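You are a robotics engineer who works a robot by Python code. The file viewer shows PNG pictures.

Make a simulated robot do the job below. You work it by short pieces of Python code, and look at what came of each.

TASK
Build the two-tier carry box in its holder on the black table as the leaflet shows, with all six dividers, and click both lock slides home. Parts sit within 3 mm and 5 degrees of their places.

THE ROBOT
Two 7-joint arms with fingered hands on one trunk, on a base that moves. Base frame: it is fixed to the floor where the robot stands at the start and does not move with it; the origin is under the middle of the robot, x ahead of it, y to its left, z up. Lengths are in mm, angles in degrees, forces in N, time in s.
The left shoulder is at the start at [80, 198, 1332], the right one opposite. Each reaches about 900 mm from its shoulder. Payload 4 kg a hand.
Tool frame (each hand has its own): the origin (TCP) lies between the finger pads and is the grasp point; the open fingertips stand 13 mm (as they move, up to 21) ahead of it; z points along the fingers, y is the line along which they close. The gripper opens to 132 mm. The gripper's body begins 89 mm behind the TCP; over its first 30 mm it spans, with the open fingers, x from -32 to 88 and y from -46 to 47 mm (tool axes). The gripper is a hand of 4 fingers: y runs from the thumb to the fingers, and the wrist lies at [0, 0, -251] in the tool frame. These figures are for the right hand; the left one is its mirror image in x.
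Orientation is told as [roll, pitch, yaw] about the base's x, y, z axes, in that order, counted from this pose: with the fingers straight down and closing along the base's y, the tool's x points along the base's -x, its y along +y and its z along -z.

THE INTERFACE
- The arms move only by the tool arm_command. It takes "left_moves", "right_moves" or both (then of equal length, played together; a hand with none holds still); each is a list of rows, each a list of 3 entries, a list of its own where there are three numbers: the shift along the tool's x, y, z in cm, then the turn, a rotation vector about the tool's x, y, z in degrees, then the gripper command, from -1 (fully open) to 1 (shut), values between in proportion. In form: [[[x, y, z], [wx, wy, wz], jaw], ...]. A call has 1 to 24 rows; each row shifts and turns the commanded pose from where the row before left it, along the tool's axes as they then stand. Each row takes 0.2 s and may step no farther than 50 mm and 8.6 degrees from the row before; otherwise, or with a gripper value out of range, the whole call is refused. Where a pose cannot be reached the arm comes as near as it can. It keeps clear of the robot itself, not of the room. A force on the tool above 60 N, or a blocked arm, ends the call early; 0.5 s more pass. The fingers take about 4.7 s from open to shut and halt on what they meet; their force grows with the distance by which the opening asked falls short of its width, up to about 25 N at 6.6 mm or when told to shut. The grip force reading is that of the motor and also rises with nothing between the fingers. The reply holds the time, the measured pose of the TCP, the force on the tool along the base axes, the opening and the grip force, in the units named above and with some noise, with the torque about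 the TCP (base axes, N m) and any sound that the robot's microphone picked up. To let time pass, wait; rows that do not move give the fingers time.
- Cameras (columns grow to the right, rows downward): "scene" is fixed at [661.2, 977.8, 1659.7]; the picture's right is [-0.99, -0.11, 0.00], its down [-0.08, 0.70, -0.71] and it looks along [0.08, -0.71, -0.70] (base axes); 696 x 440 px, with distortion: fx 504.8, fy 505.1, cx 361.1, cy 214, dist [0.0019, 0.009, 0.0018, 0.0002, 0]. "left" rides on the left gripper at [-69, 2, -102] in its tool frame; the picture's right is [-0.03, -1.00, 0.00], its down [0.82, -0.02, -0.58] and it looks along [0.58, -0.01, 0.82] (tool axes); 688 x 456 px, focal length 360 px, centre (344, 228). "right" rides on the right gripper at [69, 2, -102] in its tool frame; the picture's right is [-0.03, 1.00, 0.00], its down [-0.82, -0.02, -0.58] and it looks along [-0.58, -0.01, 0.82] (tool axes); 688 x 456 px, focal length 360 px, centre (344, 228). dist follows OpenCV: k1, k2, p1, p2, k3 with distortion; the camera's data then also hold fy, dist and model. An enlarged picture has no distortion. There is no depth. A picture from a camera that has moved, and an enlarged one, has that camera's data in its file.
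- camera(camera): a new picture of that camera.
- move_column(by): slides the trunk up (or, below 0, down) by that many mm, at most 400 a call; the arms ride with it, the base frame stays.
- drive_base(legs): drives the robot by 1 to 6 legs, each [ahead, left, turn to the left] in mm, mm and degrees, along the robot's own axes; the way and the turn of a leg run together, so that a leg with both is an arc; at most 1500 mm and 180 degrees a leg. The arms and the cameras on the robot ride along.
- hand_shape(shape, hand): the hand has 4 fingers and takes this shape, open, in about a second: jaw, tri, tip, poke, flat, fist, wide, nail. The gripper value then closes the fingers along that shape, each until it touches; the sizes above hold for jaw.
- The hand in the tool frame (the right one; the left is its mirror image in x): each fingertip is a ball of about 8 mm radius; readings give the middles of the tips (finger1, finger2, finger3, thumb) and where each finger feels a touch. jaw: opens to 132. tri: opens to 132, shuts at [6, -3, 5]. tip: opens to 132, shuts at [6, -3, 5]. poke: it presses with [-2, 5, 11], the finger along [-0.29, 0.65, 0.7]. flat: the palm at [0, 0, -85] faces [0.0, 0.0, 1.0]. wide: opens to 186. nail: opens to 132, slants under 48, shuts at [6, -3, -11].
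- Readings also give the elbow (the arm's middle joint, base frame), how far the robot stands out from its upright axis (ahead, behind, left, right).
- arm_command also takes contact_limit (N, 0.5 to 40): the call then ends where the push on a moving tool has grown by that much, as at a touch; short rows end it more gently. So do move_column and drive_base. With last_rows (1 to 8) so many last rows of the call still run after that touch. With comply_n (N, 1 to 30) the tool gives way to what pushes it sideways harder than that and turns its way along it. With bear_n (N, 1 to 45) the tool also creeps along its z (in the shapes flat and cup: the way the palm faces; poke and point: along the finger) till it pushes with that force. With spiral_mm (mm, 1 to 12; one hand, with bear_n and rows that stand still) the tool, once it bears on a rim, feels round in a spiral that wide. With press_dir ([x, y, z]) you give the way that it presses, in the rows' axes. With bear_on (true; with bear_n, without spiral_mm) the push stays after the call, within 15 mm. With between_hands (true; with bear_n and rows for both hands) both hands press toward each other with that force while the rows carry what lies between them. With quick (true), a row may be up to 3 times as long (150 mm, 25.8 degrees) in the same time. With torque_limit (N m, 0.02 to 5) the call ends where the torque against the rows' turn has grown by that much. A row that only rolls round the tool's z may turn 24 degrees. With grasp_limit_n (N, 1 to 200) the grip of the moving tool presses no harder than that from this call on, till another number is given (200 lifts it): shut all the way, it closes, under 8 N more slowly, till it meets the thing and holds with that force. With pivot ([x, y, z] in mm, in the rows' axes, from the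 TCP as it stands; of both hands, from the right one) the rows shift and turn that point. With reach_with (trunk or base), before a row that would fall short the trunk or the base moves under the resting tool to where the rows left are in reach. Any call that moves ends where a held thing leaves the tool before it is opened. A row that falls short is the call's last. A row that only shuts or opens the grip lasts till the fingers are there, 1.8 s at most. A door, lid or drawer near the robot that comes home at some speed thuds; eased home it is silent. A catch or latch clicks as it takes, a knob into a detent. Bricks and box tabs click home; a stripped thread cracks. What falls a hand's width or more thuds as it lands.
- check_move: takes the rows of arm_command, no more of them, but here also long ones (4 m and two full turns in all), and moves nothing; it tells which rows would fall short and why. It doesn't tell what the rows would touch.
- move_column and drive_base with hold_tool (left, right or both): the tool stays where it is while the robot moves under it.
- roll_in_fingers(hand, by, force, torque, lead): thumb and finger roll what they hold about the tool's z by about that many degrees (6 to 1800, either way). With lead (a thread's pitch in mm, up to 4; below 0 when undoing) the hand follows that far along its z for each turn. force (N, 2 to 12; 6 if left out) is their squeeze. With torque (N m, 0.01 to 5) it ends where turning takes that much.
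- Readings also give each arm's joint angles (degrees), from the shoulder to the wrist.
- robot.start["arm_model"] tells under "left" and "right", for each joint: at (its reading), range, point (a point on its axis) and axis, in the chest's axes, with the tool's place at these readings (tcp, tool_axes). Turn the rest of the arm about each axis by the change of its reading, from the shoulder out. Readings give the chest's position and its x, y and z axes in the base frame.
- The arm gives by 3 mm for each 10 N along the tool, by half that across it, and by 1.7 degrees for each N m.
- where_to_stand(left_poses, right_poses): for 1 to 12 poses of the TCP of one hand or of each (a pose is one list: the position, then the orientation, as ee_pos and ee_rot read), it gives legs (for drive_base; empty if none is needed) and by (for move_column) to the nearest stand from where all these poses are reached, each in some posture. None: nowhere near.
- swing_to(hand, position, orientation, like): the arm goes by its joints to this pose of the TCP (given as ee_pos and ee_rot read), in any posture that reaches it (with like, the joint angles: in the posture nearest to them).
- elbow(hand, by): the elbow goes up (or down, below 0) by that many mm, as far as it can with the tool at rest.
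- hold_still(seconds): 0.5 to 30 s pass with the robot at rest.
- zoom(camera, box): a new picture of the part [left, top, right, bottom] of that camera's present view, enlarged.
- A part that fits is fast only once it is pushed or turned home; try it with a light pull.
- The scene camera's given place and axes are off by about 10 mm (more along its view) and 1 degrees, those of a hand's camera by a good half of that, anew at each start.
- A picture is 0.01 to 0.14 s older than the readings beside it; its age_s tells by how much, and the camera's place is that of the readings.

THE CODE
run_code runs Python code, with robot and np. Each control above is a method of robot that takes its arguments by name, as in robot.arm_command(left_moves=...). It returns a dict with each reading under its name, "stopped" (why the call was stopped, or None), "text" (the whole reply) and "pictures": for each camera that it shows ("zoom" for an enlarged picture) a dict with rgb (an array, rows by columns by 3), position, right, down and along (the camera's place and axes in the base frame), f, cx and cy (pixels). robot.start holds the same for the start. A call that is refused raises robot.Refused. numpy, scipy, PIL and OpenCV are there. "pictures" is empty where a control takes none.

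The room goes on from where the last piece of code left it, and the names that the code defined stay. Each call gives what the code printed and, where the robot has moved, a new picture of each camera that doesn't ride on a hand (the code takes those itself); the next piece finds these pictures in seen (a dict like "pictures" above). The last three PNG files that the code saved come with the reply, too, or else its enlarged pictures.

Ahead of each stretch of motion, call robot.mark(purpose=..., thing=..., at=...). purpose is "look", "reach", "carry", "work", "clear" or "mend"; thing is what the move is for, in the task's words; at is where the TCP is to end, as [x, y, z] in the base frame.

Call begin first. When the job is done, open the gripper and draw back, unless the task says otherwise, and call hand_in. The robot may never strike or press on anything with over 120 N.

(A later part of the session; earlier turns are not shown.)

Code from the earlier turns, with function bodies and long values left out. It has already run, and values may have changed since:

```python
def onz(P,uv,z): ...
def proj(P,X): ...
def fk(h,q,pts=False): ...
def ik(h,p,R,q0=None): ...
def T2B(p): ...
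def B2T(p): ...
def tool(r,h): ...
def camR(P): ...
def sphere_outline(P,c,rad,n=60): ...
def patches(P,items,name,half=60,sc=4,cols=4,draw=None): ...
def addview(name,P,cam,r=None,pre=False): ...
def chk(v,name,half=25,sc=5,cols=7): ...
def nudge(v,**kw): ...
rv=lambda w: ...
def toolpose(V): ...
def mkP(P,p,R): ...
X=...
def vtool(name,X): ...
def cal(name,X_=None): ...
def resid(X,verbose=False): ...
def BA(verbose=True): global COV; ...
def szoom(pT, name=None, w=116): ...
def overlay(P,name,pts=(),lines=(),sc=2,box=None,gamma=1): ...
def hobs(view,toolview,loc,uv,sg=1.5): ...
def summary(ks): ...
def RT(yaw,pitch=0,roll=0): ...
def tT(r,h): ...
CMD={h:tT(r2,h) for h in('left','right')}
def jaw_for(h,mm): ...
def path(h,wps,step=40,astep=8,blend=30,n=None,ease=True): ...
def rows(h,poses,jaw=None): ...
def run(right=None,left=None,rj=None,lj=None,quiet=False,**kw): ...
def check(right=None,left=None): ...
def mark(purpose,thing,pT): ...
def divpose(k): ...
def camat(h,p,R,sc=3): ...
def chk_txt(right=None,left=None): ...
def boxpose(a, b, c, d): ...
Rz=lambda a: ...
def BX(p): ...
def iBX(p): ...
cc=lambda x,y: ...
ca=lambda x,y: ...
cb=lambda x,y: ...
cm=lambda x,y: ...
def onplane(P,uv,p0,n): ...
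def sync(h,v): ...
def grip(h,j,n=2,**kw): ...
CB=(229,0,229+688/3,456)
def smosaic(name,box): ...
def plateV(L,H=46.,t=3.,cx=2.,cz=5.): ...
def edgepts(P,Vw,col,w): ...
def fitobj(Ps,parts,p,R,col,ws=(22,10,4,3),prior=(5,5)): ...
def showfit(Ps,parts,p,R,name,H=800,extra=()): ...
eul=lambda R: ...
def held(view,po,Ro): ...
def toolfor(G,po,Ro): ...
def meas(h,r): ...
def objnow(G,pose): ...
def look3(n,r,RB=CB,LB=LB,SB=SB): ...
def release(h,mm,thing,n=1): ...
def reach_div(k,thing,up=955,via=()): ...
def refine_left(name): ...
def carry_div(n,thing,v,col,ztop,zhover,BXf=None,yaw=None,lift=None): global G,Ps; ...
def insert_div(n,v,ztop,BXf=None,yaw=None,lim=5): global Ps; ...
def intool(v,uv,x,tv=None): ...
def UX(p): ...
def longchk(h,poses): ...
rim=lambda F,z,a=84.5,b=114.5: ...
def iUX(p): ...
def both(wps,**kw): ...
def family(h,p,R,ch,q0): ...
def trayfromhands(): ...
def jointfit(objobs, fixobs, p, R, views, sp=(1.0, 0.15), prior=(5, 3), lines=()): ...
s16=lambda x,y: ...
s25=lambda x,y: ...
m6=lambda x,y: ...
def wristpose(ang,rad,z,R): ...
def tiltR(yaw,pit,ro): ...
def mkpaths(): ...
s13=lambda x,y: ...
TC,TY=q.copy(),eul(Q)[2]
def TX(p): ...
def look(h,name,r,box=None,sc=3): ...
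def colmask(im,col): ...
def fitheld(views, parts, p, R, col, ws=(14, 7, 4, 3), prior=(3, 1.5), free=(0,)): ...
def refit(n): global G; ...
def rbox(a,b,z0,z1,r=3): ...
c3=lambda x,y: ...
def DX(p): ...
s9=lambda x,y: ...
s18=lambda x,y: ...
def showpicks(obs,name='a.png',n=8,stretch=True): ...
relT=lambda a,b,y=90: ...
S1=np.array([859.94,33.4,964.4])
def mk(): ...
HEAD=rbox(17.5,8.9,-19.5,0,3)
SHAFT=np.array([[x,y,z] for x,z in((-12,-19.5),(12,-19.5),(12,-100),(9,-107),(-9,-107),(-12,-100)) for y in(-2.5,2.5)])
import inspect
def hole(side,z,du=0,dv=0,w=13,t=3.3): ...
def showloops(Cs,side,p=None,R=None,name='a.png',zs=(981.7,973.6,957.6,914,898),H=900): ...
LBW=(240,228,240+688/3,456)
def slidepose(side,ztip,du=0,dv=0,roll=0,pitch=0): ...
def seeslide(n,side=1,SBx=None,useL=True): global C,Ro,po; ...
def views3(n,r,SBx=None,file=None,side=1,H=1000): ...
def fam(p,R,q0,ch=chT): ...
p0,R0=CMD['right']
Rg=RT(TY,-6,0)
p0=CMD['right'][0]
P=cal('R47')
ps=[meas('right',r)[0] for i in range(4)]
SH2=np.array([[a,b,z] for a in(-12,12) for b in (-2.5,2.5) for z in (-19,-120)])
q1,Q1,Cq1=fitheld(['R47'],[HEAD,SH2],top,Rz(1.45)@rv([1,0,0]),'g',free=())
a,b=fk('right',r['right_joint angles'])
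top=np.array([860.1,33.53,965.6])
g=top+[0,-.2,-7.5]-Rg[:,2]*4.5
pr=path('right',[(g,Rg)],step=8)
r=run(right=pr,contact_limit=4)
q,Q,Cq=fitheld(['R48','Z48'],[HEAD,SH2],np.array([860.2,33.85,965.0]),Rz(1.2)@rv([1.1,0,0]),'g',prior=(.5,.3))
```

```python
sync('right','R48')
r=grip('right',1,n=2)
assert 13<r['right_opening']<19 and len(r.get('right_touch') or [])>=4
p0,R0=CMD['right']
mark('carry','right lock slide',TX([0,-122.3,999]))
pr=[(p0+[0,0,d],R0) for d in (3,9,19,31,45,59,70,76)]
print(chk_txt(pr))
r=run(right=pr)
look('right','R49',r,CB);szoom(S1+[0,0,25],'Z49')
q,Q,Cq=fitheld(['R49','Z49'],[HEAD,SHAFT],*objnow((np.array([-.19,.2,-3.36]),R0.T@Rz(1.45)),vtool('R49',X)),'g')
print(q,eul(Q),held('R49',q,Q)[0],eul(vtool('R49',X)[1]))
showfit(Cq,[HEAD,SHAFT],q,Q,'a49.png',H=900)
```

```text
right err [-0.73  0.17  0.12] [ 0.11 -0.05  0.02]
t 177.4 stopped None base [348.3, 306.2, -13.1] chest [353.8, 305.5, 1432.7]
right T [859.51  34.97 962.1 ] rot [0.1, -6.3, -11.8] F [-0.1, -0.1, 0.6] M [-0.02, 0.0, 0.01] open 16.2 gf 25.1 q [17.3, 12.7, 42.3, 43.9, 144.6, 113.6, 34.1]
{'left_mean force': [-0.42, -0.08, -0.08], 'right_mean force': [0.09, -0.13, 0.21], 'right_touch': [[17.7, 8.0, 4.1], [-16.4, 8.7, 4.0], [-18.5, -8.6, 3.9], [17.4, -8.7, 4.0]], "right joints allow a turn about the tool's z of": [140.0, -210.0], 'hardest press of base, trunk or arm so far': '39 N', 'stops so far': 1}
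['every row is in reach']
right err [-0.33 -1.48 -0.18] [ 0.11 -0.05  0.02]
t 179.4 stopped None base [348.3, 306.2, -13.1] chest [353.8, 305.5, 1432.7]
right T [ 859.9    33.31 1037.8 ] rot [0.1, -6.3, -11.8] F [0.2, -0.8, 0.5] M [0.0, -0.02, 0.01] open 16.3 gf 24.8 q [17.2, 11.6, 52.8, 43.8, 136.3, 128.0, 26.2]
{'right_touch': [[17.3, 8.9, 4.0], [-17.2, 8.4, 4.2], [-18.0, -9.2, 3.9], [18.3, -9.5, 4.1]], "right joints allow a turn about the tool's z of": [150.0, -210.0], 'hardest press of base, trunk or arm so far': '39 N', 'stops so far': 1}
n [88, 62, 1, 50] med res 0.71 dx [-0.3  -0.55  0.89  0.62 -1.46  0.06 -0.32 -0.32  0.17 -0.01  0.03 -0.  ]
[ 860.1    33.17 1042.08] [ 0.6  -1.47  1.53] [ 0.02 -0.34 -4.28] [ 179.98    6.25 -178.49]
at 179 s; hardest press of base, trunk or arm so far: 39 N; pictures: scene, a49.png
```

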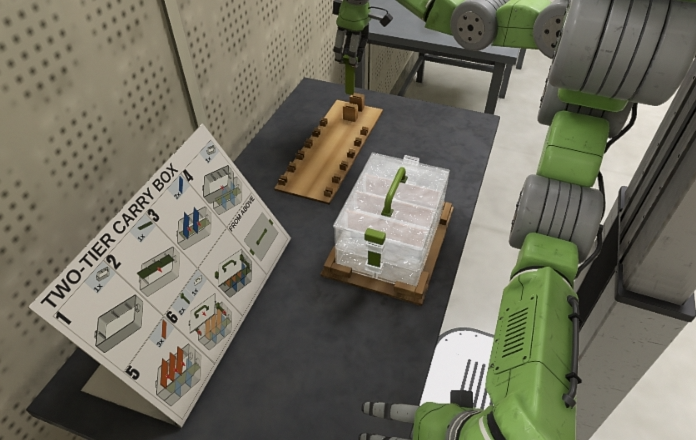

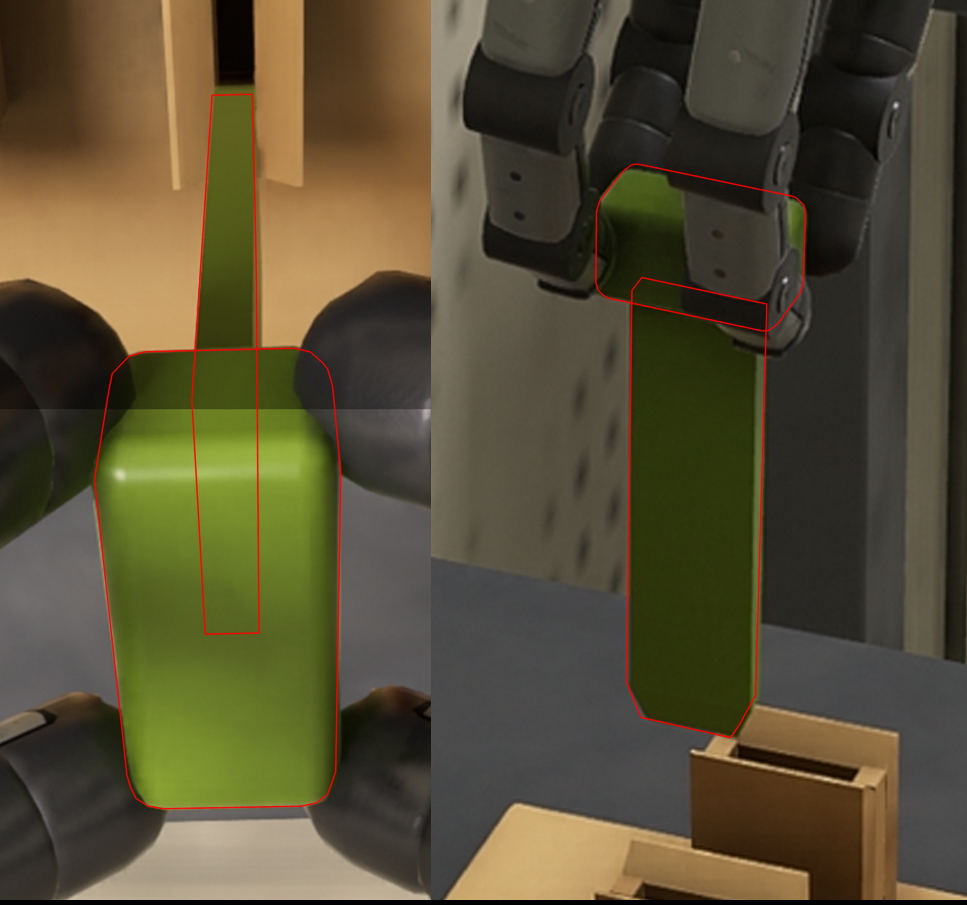

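```python
sync('right','R49');G=held('R49',q,Q)
tg=slidepose(-1,989,0,-.6)
print(tg[0],eul(tg[1]))
pr=path('right',[([800,225,1088],None),([705,277,tg[0][2]+3],tg[1]),tg],step=32,blend=50)
print(len(pr),chk_txt(pr))
qq=np.array(r['right_joint angles']);chT=B2T(r['chest position'])
for p_,R_ in pr:
    qq,e=ik('right',p_-chT,R_,qq);print(p_.round(),qq.round(),round(e,1))
```

```text
[ 619.27  287.12 1091.73] [-179.41    4.78 -178.44]
14 ['every row is in reach']
[ 856.   48. 1042.] [ 16.   9.  55.  45. 135. 129.  27.] 0.0
[ 847.   76. 1049.] [ 13.   5.  59.  48. 133. 133.  27.] 0.0
[ 838.  105. 1057.] [ 10.   1.  62.  50. 130. 136.  28.] 0.0
[ 829.  134. 1064.] [  6.  -3.  65.  52. 128. 139.  30.] 0.0
[ 820.  162. 1072.] [  3.  -6.  68.  53. 125. 141.  31.] 0.0
[ 810.  190. 1079.] [ -1.  -8.  71.  54. 123. 144.  33.] 0.0
[ 796.  215. 1085.] [ -5. -12.  74.  56. 121. 147.  34.] 0.0
[ 776.  236. 1089.] [ -8. -16.  78.  58. 118. 149.  35.] 0.0
[ 751.  252. 1091.] [-11. -23.  82.  61. 115. 152.  35.] 0.0
[ 724.  266. 1093.] [-14. -29.  85.  64. 113. 154.  36.] 0.0
[ 695.  276. 1094.] [-17. -37.  88.  69. 111. 156.  37.] 0.0
[ 665.  282. 1093.] [-19. -44.  89.  75. 110. 157.  39.] 0.0
[ 635.  285. 1092.] [-22. -51.  89.  83. 108. 158.  40.] 0.0
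[ 619.  287. 1092.] [-24. -55.  89.  87. 108. 159.  42.] 0.0
at 179 s; hardest press of base, trunk or arm so far: 39 N; pictures: scene
```

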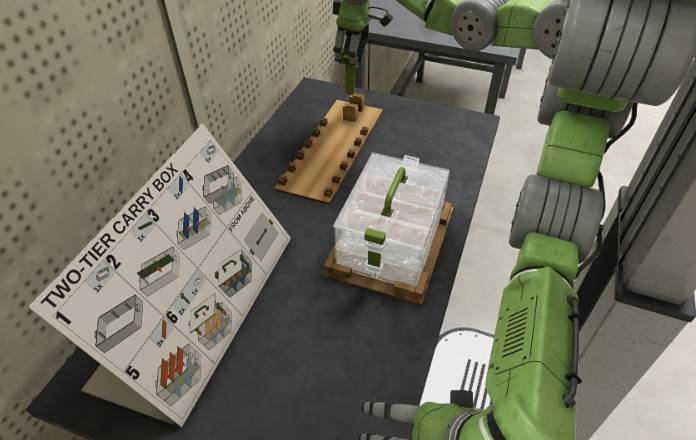

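```python
tg=slidepose(-1,989.5,.7,-.6,0,-.8)
print(tg[0],eul(tg[1]))
pr=path('right',[([800,225,1088],None),([705,277,tg[0][2]+3],tg[1]),tg],step=32,blend=50)
assert chk_txt(pr)==['every row is in reach']
r=run(right=pr)
SBR=(360,95,468,190)
look('right','R50',r,CB);look('left','L50',r,LBW,sc=6);refine_left('L50');smosaic('S50',SBR)
po,Ro=objnow(G,vtool('R50',X))
for v in ['L50','S50']: print(v,proj(cal(v),np.array([po,po+Ro@[0,0,-107]])),cal(v)['rgb'].shape)
po,Ro,C=fitheld(['R50','L50','S50'],[HEAD,SHAFT],po,Ro,'g')
print(relT(po,Ro,0),'tip',relT(po+Ro@[0,0,-107],Ro,0)[0])
showfit(C,[HEAD,SHAFT],po,Ro,'a50.png',H=900)
showloops(C,-1,po,Ro,'b50.png')
P=C[0];uv=proj(P,TX([0,-122.3,975]));overlay(P,'c50.png',box=(uv[0]-70,uv[1]-170,uv[0]+70,uv[1]+110),sc=5,gamma=2.2);
```

```text
[ 618.53  287.1  1092.23] [-179.41    5.58 -178.44]
right err [-0.56  1.1  -0.63] [-0.21 -0.03 -0.08]
t 183.2 stopped None base [348.3, 306.2, -13.1] chest [352.2, 307.3, 1433.0]
right T [ 617.98  288.19 1091.6 ] rot [-0.8, -5.6, -11.8] F [0.2, 0.5, -0.2] M [-0.03, 0.0, 0.02] open 16.3 gf 24.9 q [-24.0, -54.2, 87.2, 88.5, 108.0, 158.2, 42.2]
{'right_touch': [[18.2, 9.4, 3.8], [-17.3, 9.3, 4.0], [-18.3, -8.8, 4.0], [18.1, -9.1, 4.0]], "right joints allow a turn about the tool's z of": [130.0, -220.0], 'hardest press of base, trunk or arm so far': '39 N', 'stops so far': 1}
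left refined 11 [ 0.96 -0.11  0.44  0.04 -0.07  0.08] res 0.43
L50 [[ 595.11 1406.65]
 [ 521.52  967.27]] (1368, 1376, 3)
S50 [[335.82 111.13]
 [305.75 365.88]] (570, 648, 3)
n [66, 60, 4, 98, 7, 66] med res 0.59 dx [-0.04 -2.2  -0.17  0.11  0.46  0.22 -0.22 -2.61 -0.24 -0.01 -0.02  0.  ]
(array([  -1.07, -124.05, 1096.33]), array([-0.03, -0.4 ,  0.17])) tip [  -0.31 -124.1   989.34]
at 183 s; hardest press of base, trunk or arm so far: 39 N; pictures: scene, a50.png, b50.png, c50.png
```

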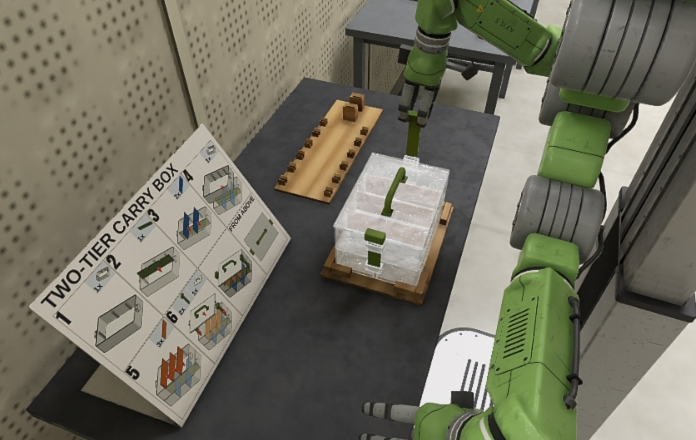

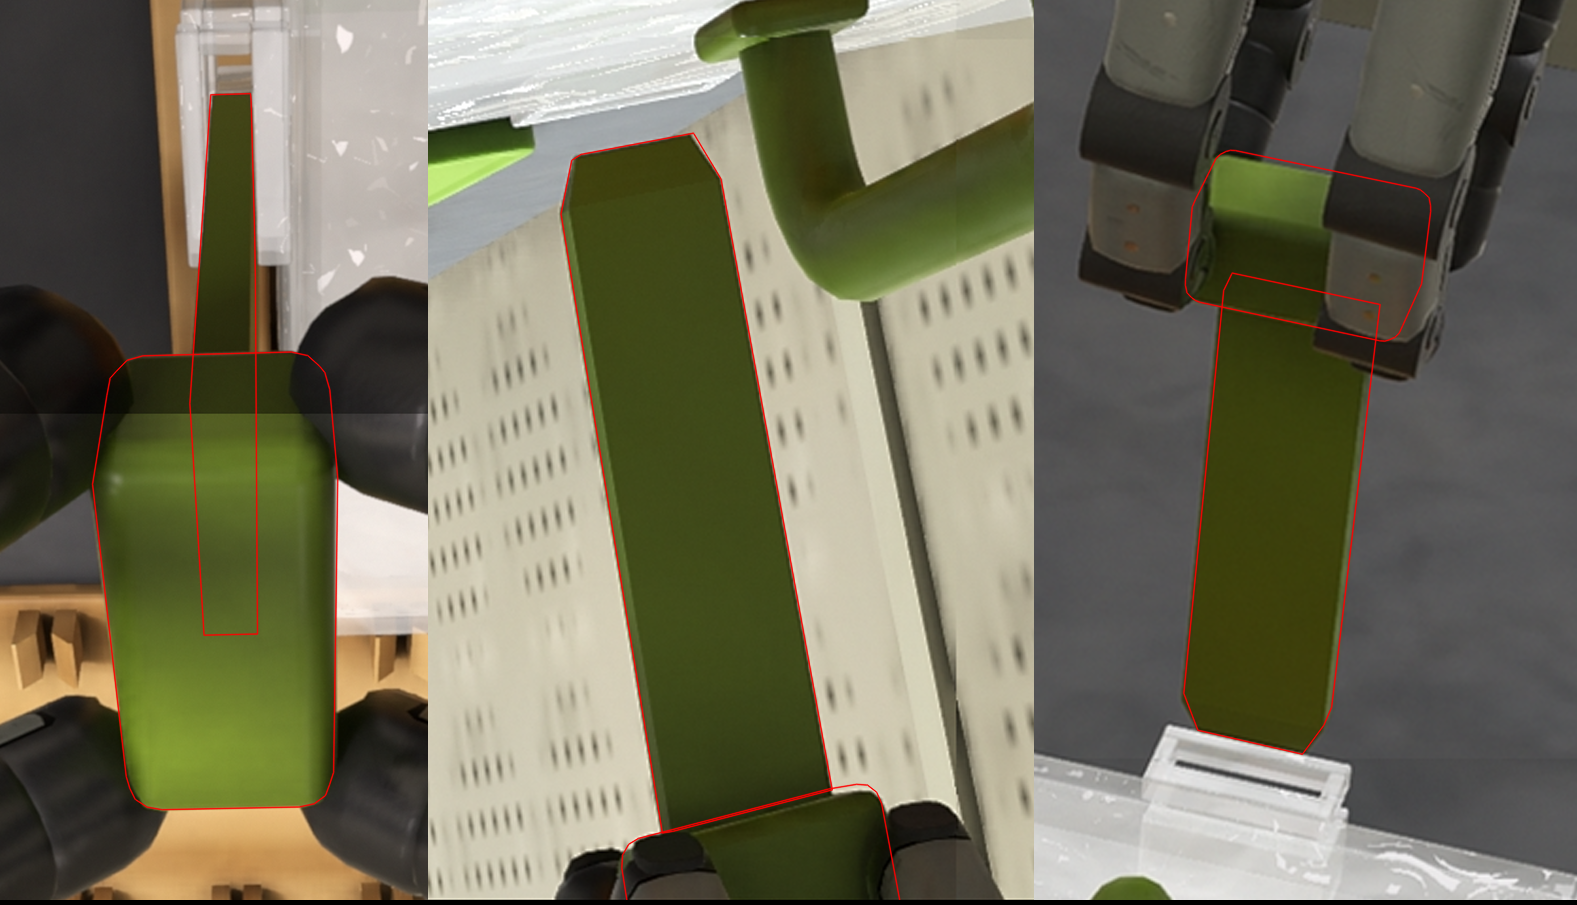

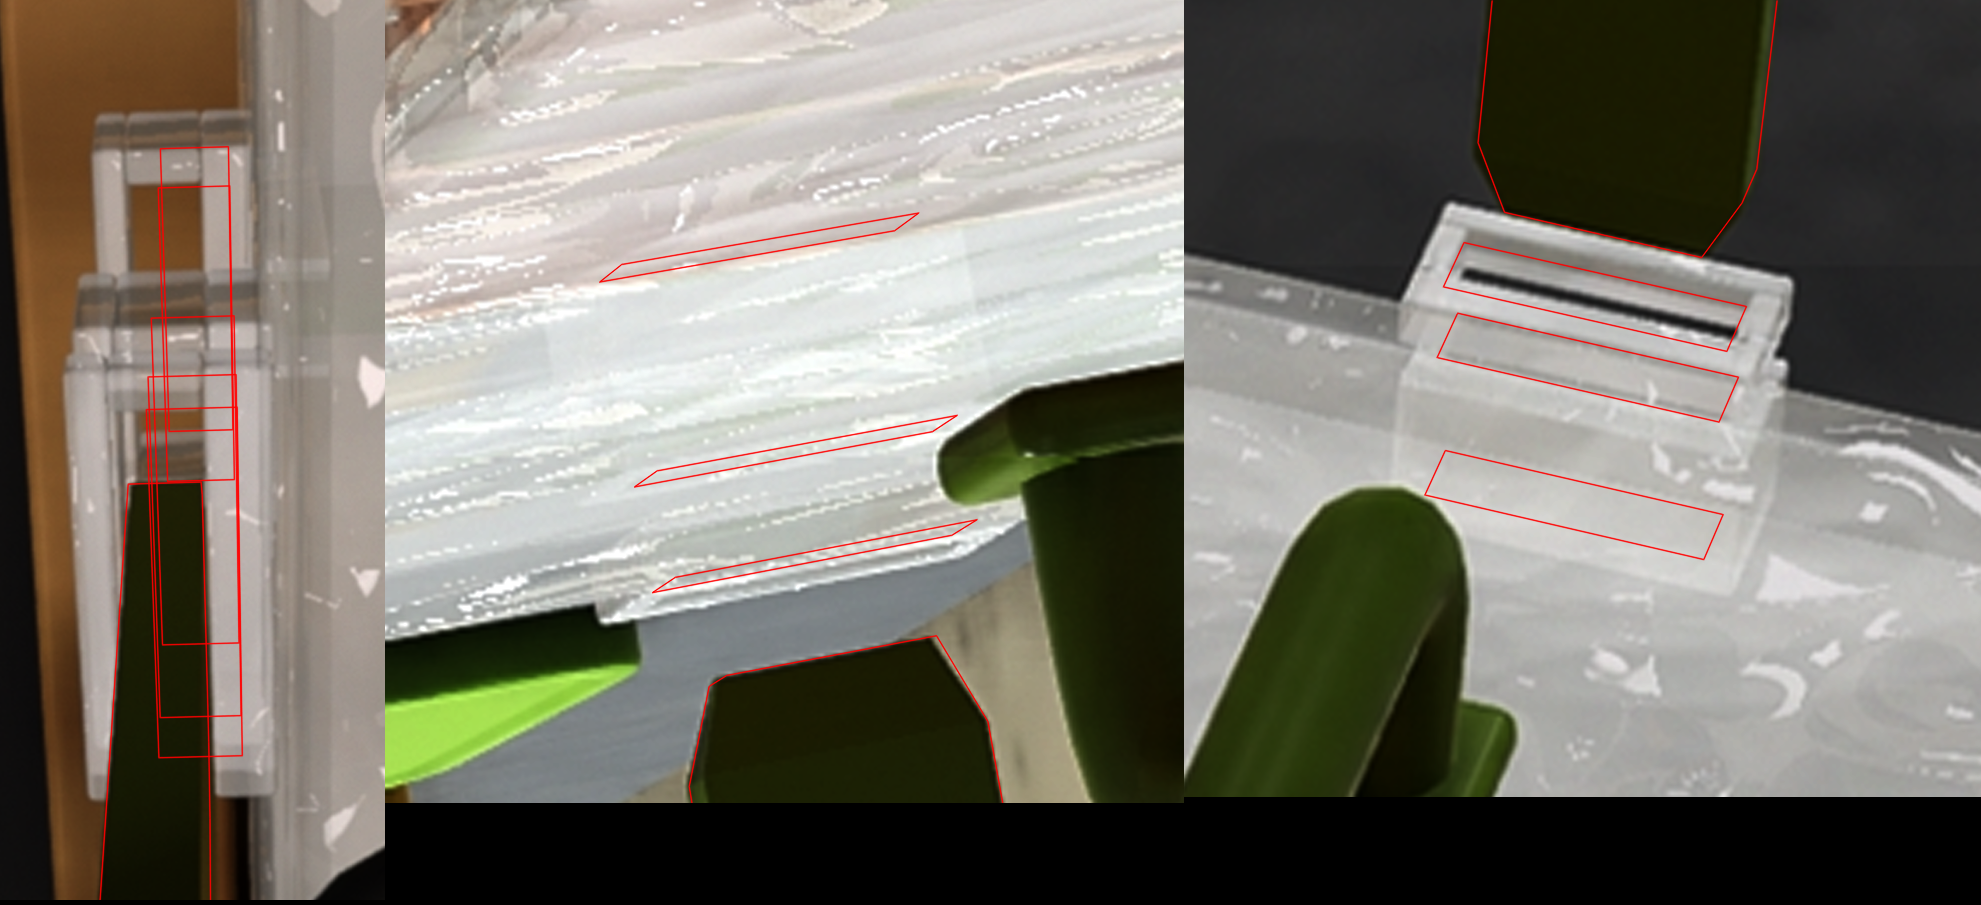

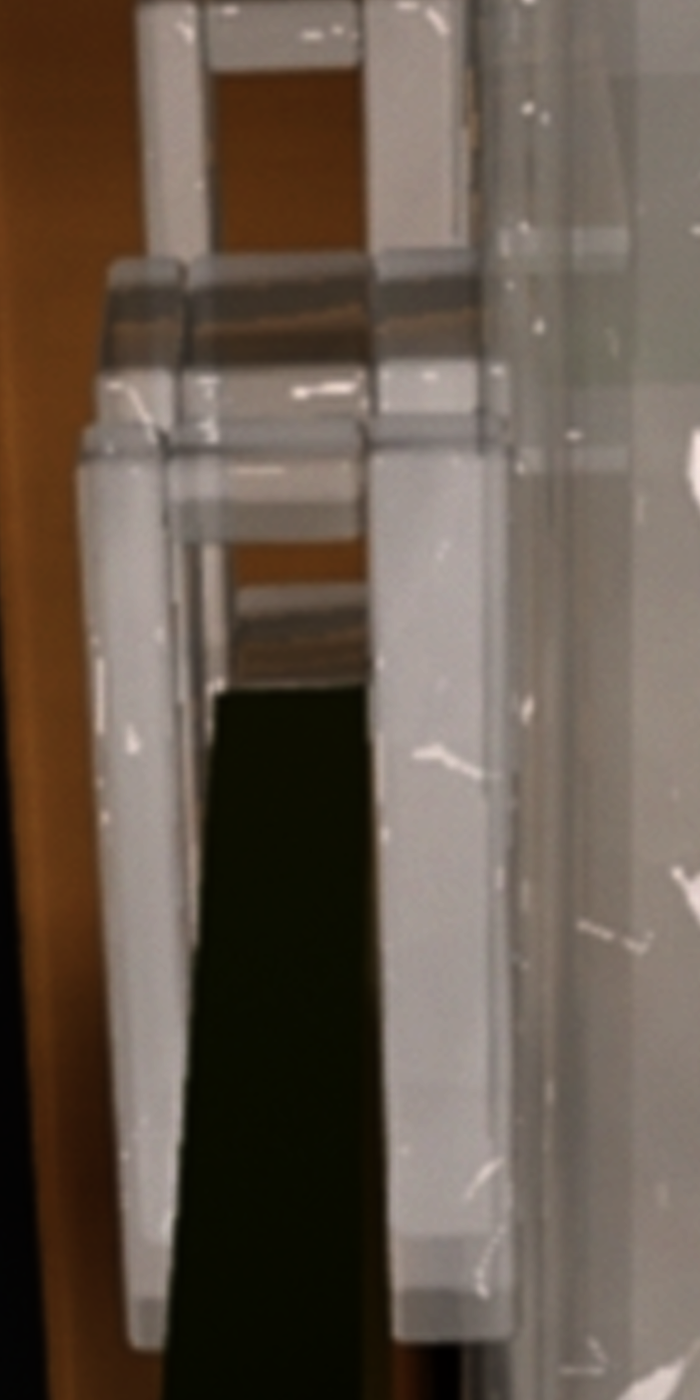

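```python
P=C[0];uv=proj(P,TX([0,-122.3,975]));o=np.array([int(uv[0]-70),int(uv[1]-170)])
for n,z,pts in [('tip',989.3,[(216,690),(365,686)]),('lid',981.7,[(168,470),(368,465),(177,690),(374,688),(390,1240)]),('upper',973.6,[(183,385),(372,380)]),('lower',914,[(204,72),(365,68)])]:
    w=np.array([relT(onz(P,o+np.array(p)/5,z),Ro,0)[0] for p in pts]);print(n,w.round(2).tolist(),'mid v %.2f'%w[:2,1].mean())
```

```text
tip [[-10.33, -126.67, 989.3], [-10.33, -121.56, 989.3]] mid v -124.11
lid [[-15.34, -128.28, 981.7], [-15.33, -121.33, 981.7], [-8.01, -128.31, 981.7], [-7.9, -121.3, 981.7], [12.25, -121.16, 981.7]] mid v -124.81
upper [[-15.96, -127.94, 973.6], [-15.95, -121.17, 973.6]] mid v -124.55
lower [[-13.36, -128.64, 914.0], [-13.34, -121.48, 914.0]] mid v -125.06
at 183 s; hardest press of base, trunk or arm so far: 39 N; pictures: none, as the robot has not moved
```

```python
def syncfit(view,Cv):
    # tool pose consistent with the fitted hand camera
    pt,Rl=vtool(view,X);P0=cal(view)
    d=np.array(Cv['position'])-np.array(P0['position'])
    return pt,Rl,d
pt,Rl,d=syncfit('R50',C[0]);print(d,list(C[0].keys()))
d=np.array([-0.22,-2.61,-0.24])
CMD['right']=(pt+d,Rl);G=(Rl.T@(po-pt-d),Rl.T@Ro);print(G[0])
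pr=[slidepose(-1,z,-.3,dv,-.1,-.3) for z,dv in ((987.5,-2.15),(985,-2.4),(983,-2.4),(981,-2.4),(978,-2.4),(975,-2.35),(972,-2.3),(968,-2.3),(964,-2.3))]
print(pr[0][0]-CMD['right'][0],pr[-1][0]-CMD['right'][0]);assert chk_txt(pr)==['every row is in reach']
r=run(right=pr,contact_limit=3)
look('right','R51',r,CB);look('left','L51',r,LBW,sc=6);refine_left('L51');smosaic('S51',SBR)
po,Ro=objnow(G,vtool('R51',X))
C=[cal(k+'51') for k in 'RLS']
print(relT(po,Ro,0),'tip',relT(po+Ro@[0,0,-107],Ro,0)[0])
showfit(C,[HEAD,SHAFT],po,Ro,'a51.png',H=900)
P=C[0];uv=proj(P,TX([0,-122.3,975]));overlay(P,'c51.png',box=(uv[0]-70,uv[1]-200,uv[0]+70,uv[1]+80),sc=5,gamma=1.5);
```

```text
[-0.26 -2.61 -0.26] ['position', 'right', 'down', 'along', 'f', 'cx', 'cy', 'age_s', 'rgb']
[-0.17  0.07 -4.34]
[ 0.21 -0.22 -1.84] [  0.21  -0.37 -25.34]
right err [ 0.64  2.35 -0.36] [ 0.02 -0.06  0.14]
t 185.5 stopped None base [348.3, 306.2, -13.1] chest [352.5, 307.2, 1433.0]
right T [ 618.96  287.5  1066.3 ] rot [-0.8, -5.6, -11.8] F [0.0, 0.1, 0.0] M [0.0, 0.04, 0.02] open 16.3 gf 24.9 q [-24.0, -50.1, 78.4, 92.0, 111.3, 154.5, 45.5]
{'right_touch': [[18.0, 8.7, 4.0], [-16.9, 9.0, 3.4], [-17.8, -9.5, 4.0], [18.2, -9.4, 4.4]], "right joints allow a turn about the tool's z of": [130.0, -230.0], 'hardest press of base, trunk or arm so far': '39 N', 'stops so far': 1}
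left refined 11 [ 0.88 -0.    0.41  0.03 -0.07  0.08] res 0.41
(array([  -0.97, -121.97, 1070.41]), array([-0.03, -0.39,  0.12])) tip [  -0.24 -122.03  963.41]
at 186 s; hardest press of base, trunk or arm so far: 39 N; pictures: scene, a51.png, c51.png
```

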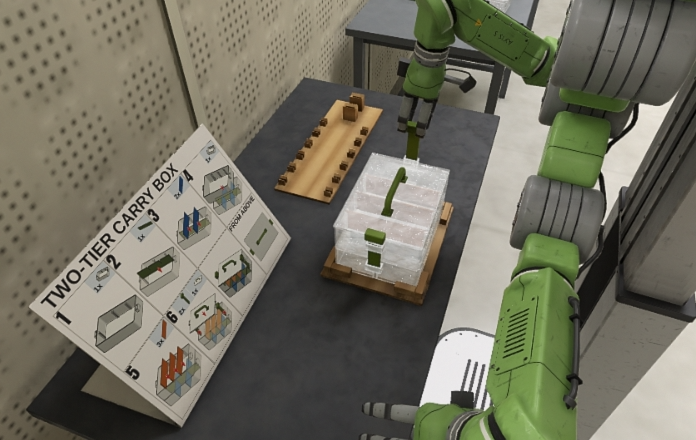

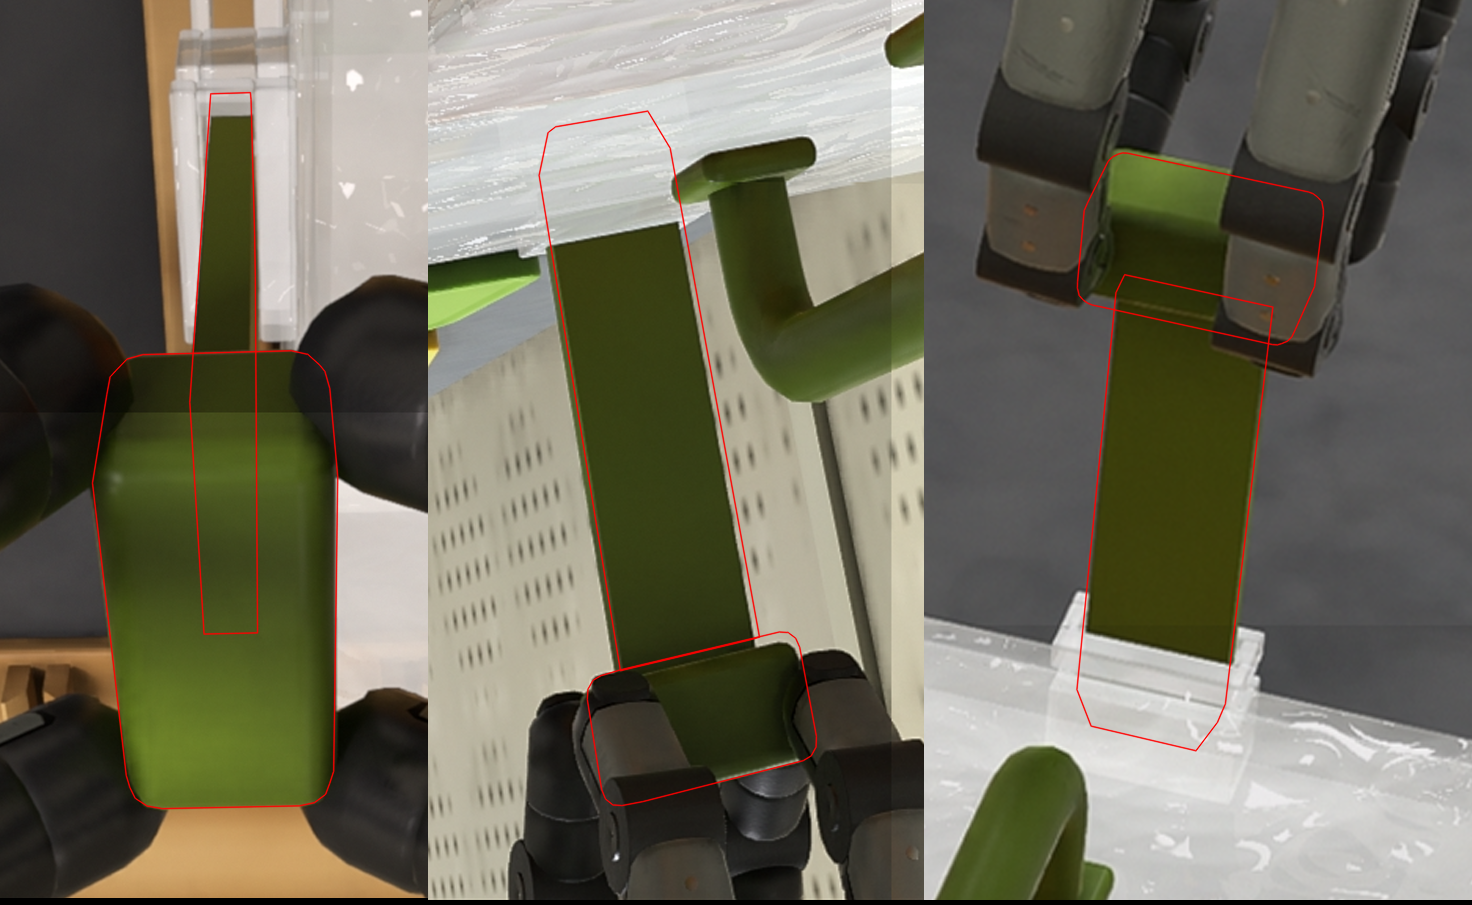

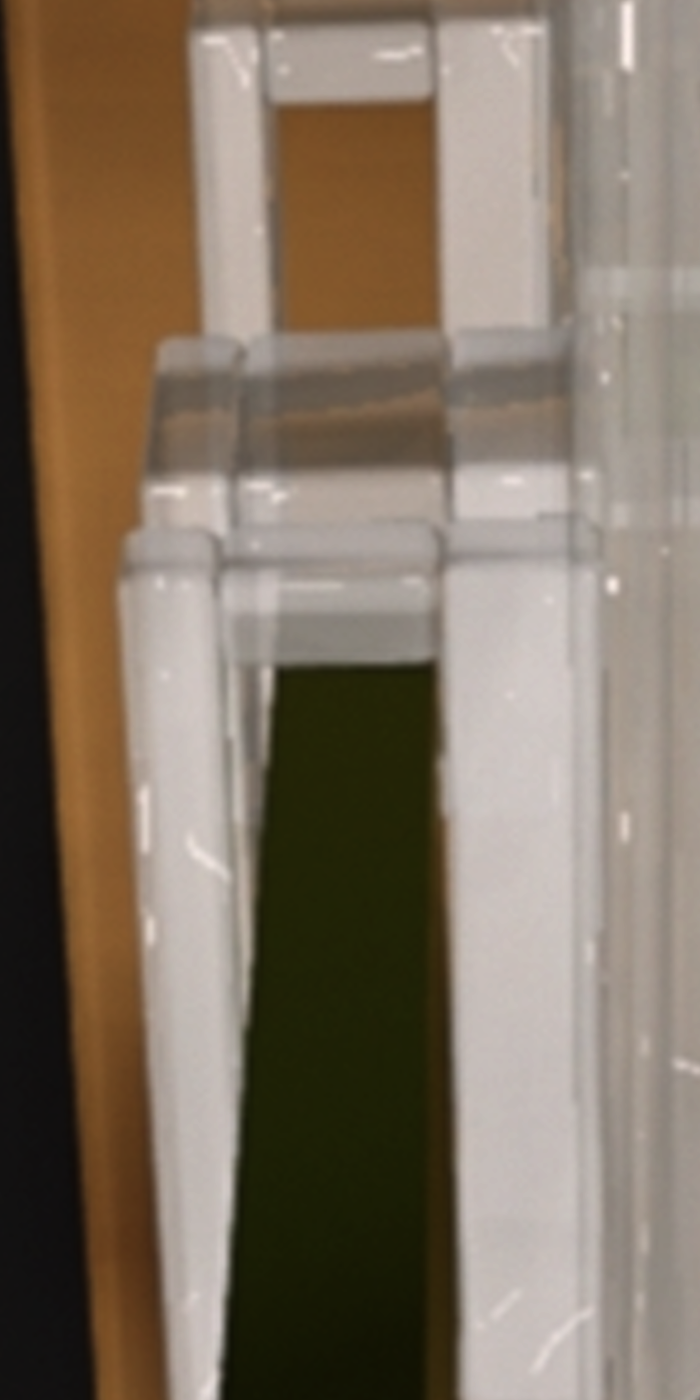

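```python
zs=(960,955,950,945,940,935,930,925,920,916,913,910,906)
pr=[slidepose(-1,z,-.3,np.interp(z,[916,964],[-2.65,-2.3]),-.1,-.2) for z in zs]
assert chk_txt(pr)==['every row is in reach']
r=run(right=pr,contact_limit=4)
look('right','R52',r,CB);look('left','L52',r,LBW,sc=6);refine_left('L52');smosaic('S52',SBR)
po,Ro=objnow(G,vtool('R52',X))
C=[cal(k+'52') for k in 'RLS']
print(relT(po,Ro,0),'tip',relT(po+Ro@[0,0,-107],Ro,0)[0])
showfit(C,[HEAD,SHAFT],po,Ro,'a52.png',H=1000)
```

```text
right err [-1.96  2.02 -0.56] [-0.09  0.14  0.04]
t 188.5 stopped None base [348.3, 306.2, -13.1] chest [352.6, 307.3, 1433.0]
right T [ 616.55  286.83 1008.1 ] rot [-0.9, -5.3, -11.9] F [0.4, -0.2, 0.9] M [0.0, -0.06, -0.02] open 16.9 gf 24.9 q [-23.9, -42.3, 60.3, 97.4, 120.3, 143.6, 54.7]
{'right_touch': [[18.2, 9.4, 3.9], [-17.4, 8.7, 3.8], [-17.4, -8.6, 3.7], [18.4, -8.4, 3.5]], "right joints allow a turn about the tool's z of": [130.0, -240.0], 'hardest press of base, trunk or arm so far': '39 N', 'stops so far': 1}
left refined 11 [ 0.94 -0.    0.32  0.02 -0.06  0.08] res 0.47
(array([  -2.22, -123.18, 1012.35]), array([-0.17, -0.08,  0.04])) tip [  -2.06 -123.5   905.35]
at 189 s; hardest press of base, trunk or arm so far: 39 N; pictures: scene, a52.png
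```

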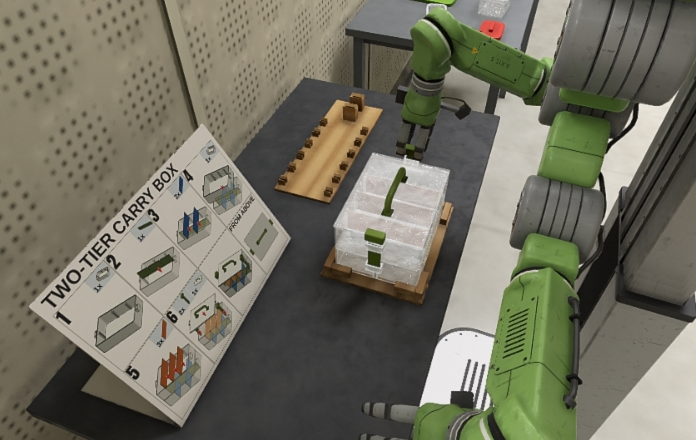

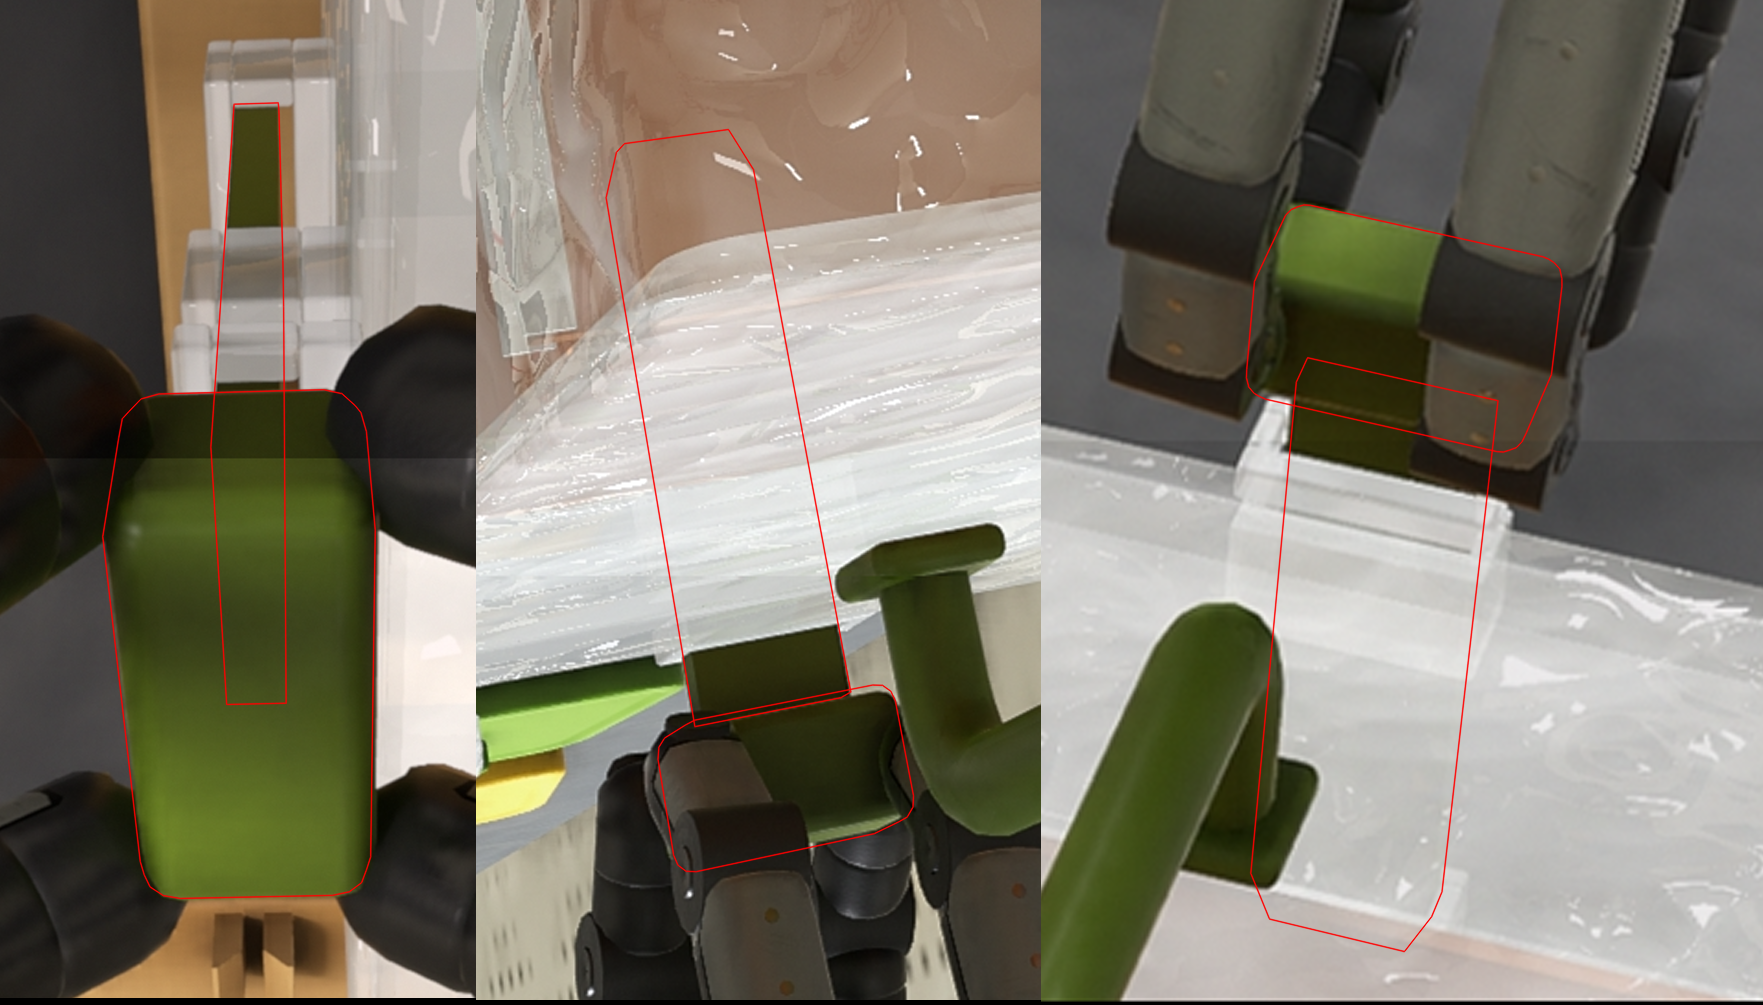

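```python
p0,R0=CMD['right']
pr=[(p0+[.2,.45,0]-[0,0,d],R0) for d in (2,4,6,7.5,9,10,11,12,13,14,14.8)]
mark('work','right lock slide',TX([0,-122.3,998.5]))
r=run(right=pr,contact_limit=15)
print(r.get('heard'))
look('right','R53',r,CB);look('left','L53',r,LBW,sc=6);refine_left('L53');smosaic('S53',SBR)
C=[cal(k+'53') for k in 'RLS']
showfit(C,[HEAD,SHAFT],TX([-.5,-123,1002.6]),Rz(TY),'a53.png',H=1000)
```

```text
right err [-0.81  1.48  4.64] [ 0.41  0.05 -0.02]
t 190.9 stopped None base [348.3, 306.2, -13.1] chest [351.5, 306.9, 1433.8]
right T [617.91 286.74 998.5 ] rot [-0.4, -5.4, -12.0] F [0.2, -1.5, 9.1] M [0.15, 0.08, -0.03] open 17.2 gf 25.3 q [-23.7, -42.3, 59.6, 96.3, 123.6, 139.8, 57.7]
{'right_touch': [[19.6, 10.7, 6.6], [-16.6, 9.4, 4.0], [-18.5, -8.9, 3.6], [18.5, -9.2, 3.8]], "right joints allow a turn about the tool's z of": [130.0, -240.0], 'heard': 'snap', 'hardest press of base, trunk or arm so far': '39 N', 'stops so far': 1}
snap
left refined 11 [ 0.98  0.06  0.35  0.01 -0.04  0.06] res 0.61
at 191 s; hardest press of base, trunk or arm so far: 39 N; pictures: scene, a53.png
```

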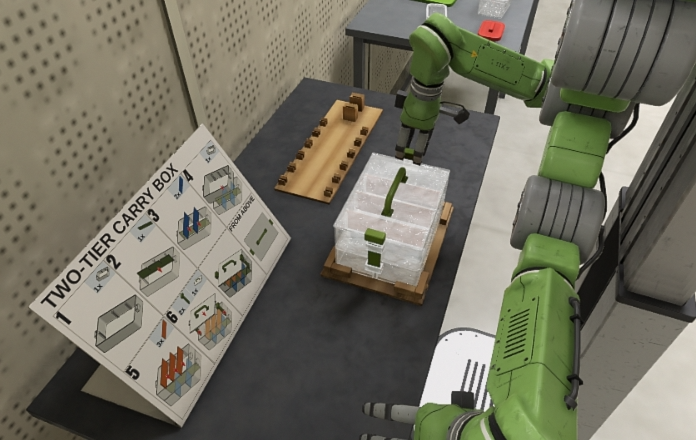

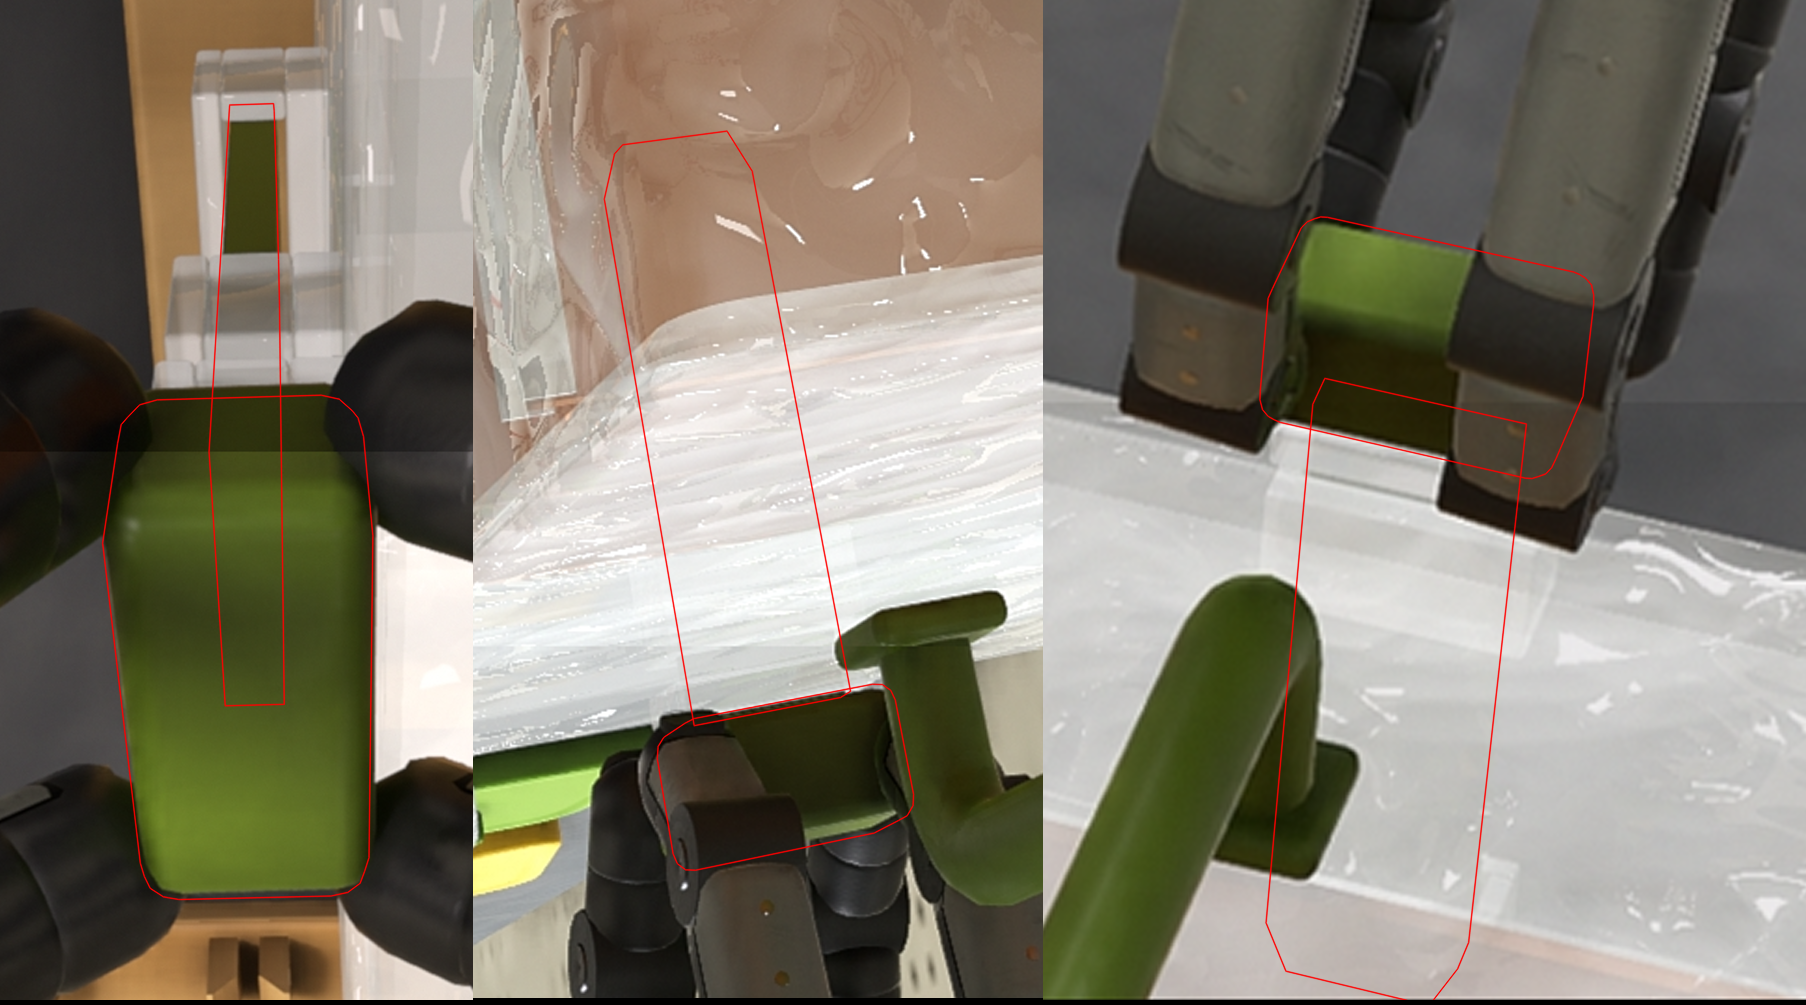

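```python
p0,R0=CMD['right']
r=run(right=[(p0+[0,0,d],R0) for d in (2,4,5.5,6.5,6.5,6.5,6.5)],contact_limit=12)
print(r.get('heard'))
look('right','R54',r,CB);look('left','L54',r,LBW,sc=6);refine_left('L54');smosaic('S54',SBR)
C=[cal(k+'54') for k in 'RLS']
showfit(C,[HEAD,SHAFT],TX([-.5,-123,1002.6]),Rz(TY),'a54.png',H=1000)
```

```text
right err [-1.62  2.32 -1.66] [0.01 0.14 0.04]
t 192.5 stopped None base [348.3, 306.2, -13.1] chest [352.2, 306.5, 1432.8]
right T [617.09 287.58 998.7 ] rot [-0.8, -5.3, -11.9] F [0.8, 0.6, -2.3] M [0.09, 0.02, -0.04] open 17.1 gf 24.5 q [-23.8, -42.6, 60.0, 96.3, 123.0, 140.3, 57.3]
{'left_mean force': [-0.24, 0.18, -0.2], 'right_mean force': [1.0, 0.54, -2.54], 'right_touch': [[18.5, 8.8, 5.6], [-16.7, 8.5, 4.1], [-18.0, -8.8, 5.0], [18.9, -9.0, 3.8]], "right joints allow a turn about the tool's z of": [130.0, -240.0], 'hardest press of base, trunk or arm so far': '39 N', 'stops so far': 1}
None
left refined 11 [ 0.96  0.17  0.39  0.02 -0.04  0.08] res 0.45
at 193 s; hardest press of base, trunk or arm so far: 39 N; pictures: scene, a54.png
```

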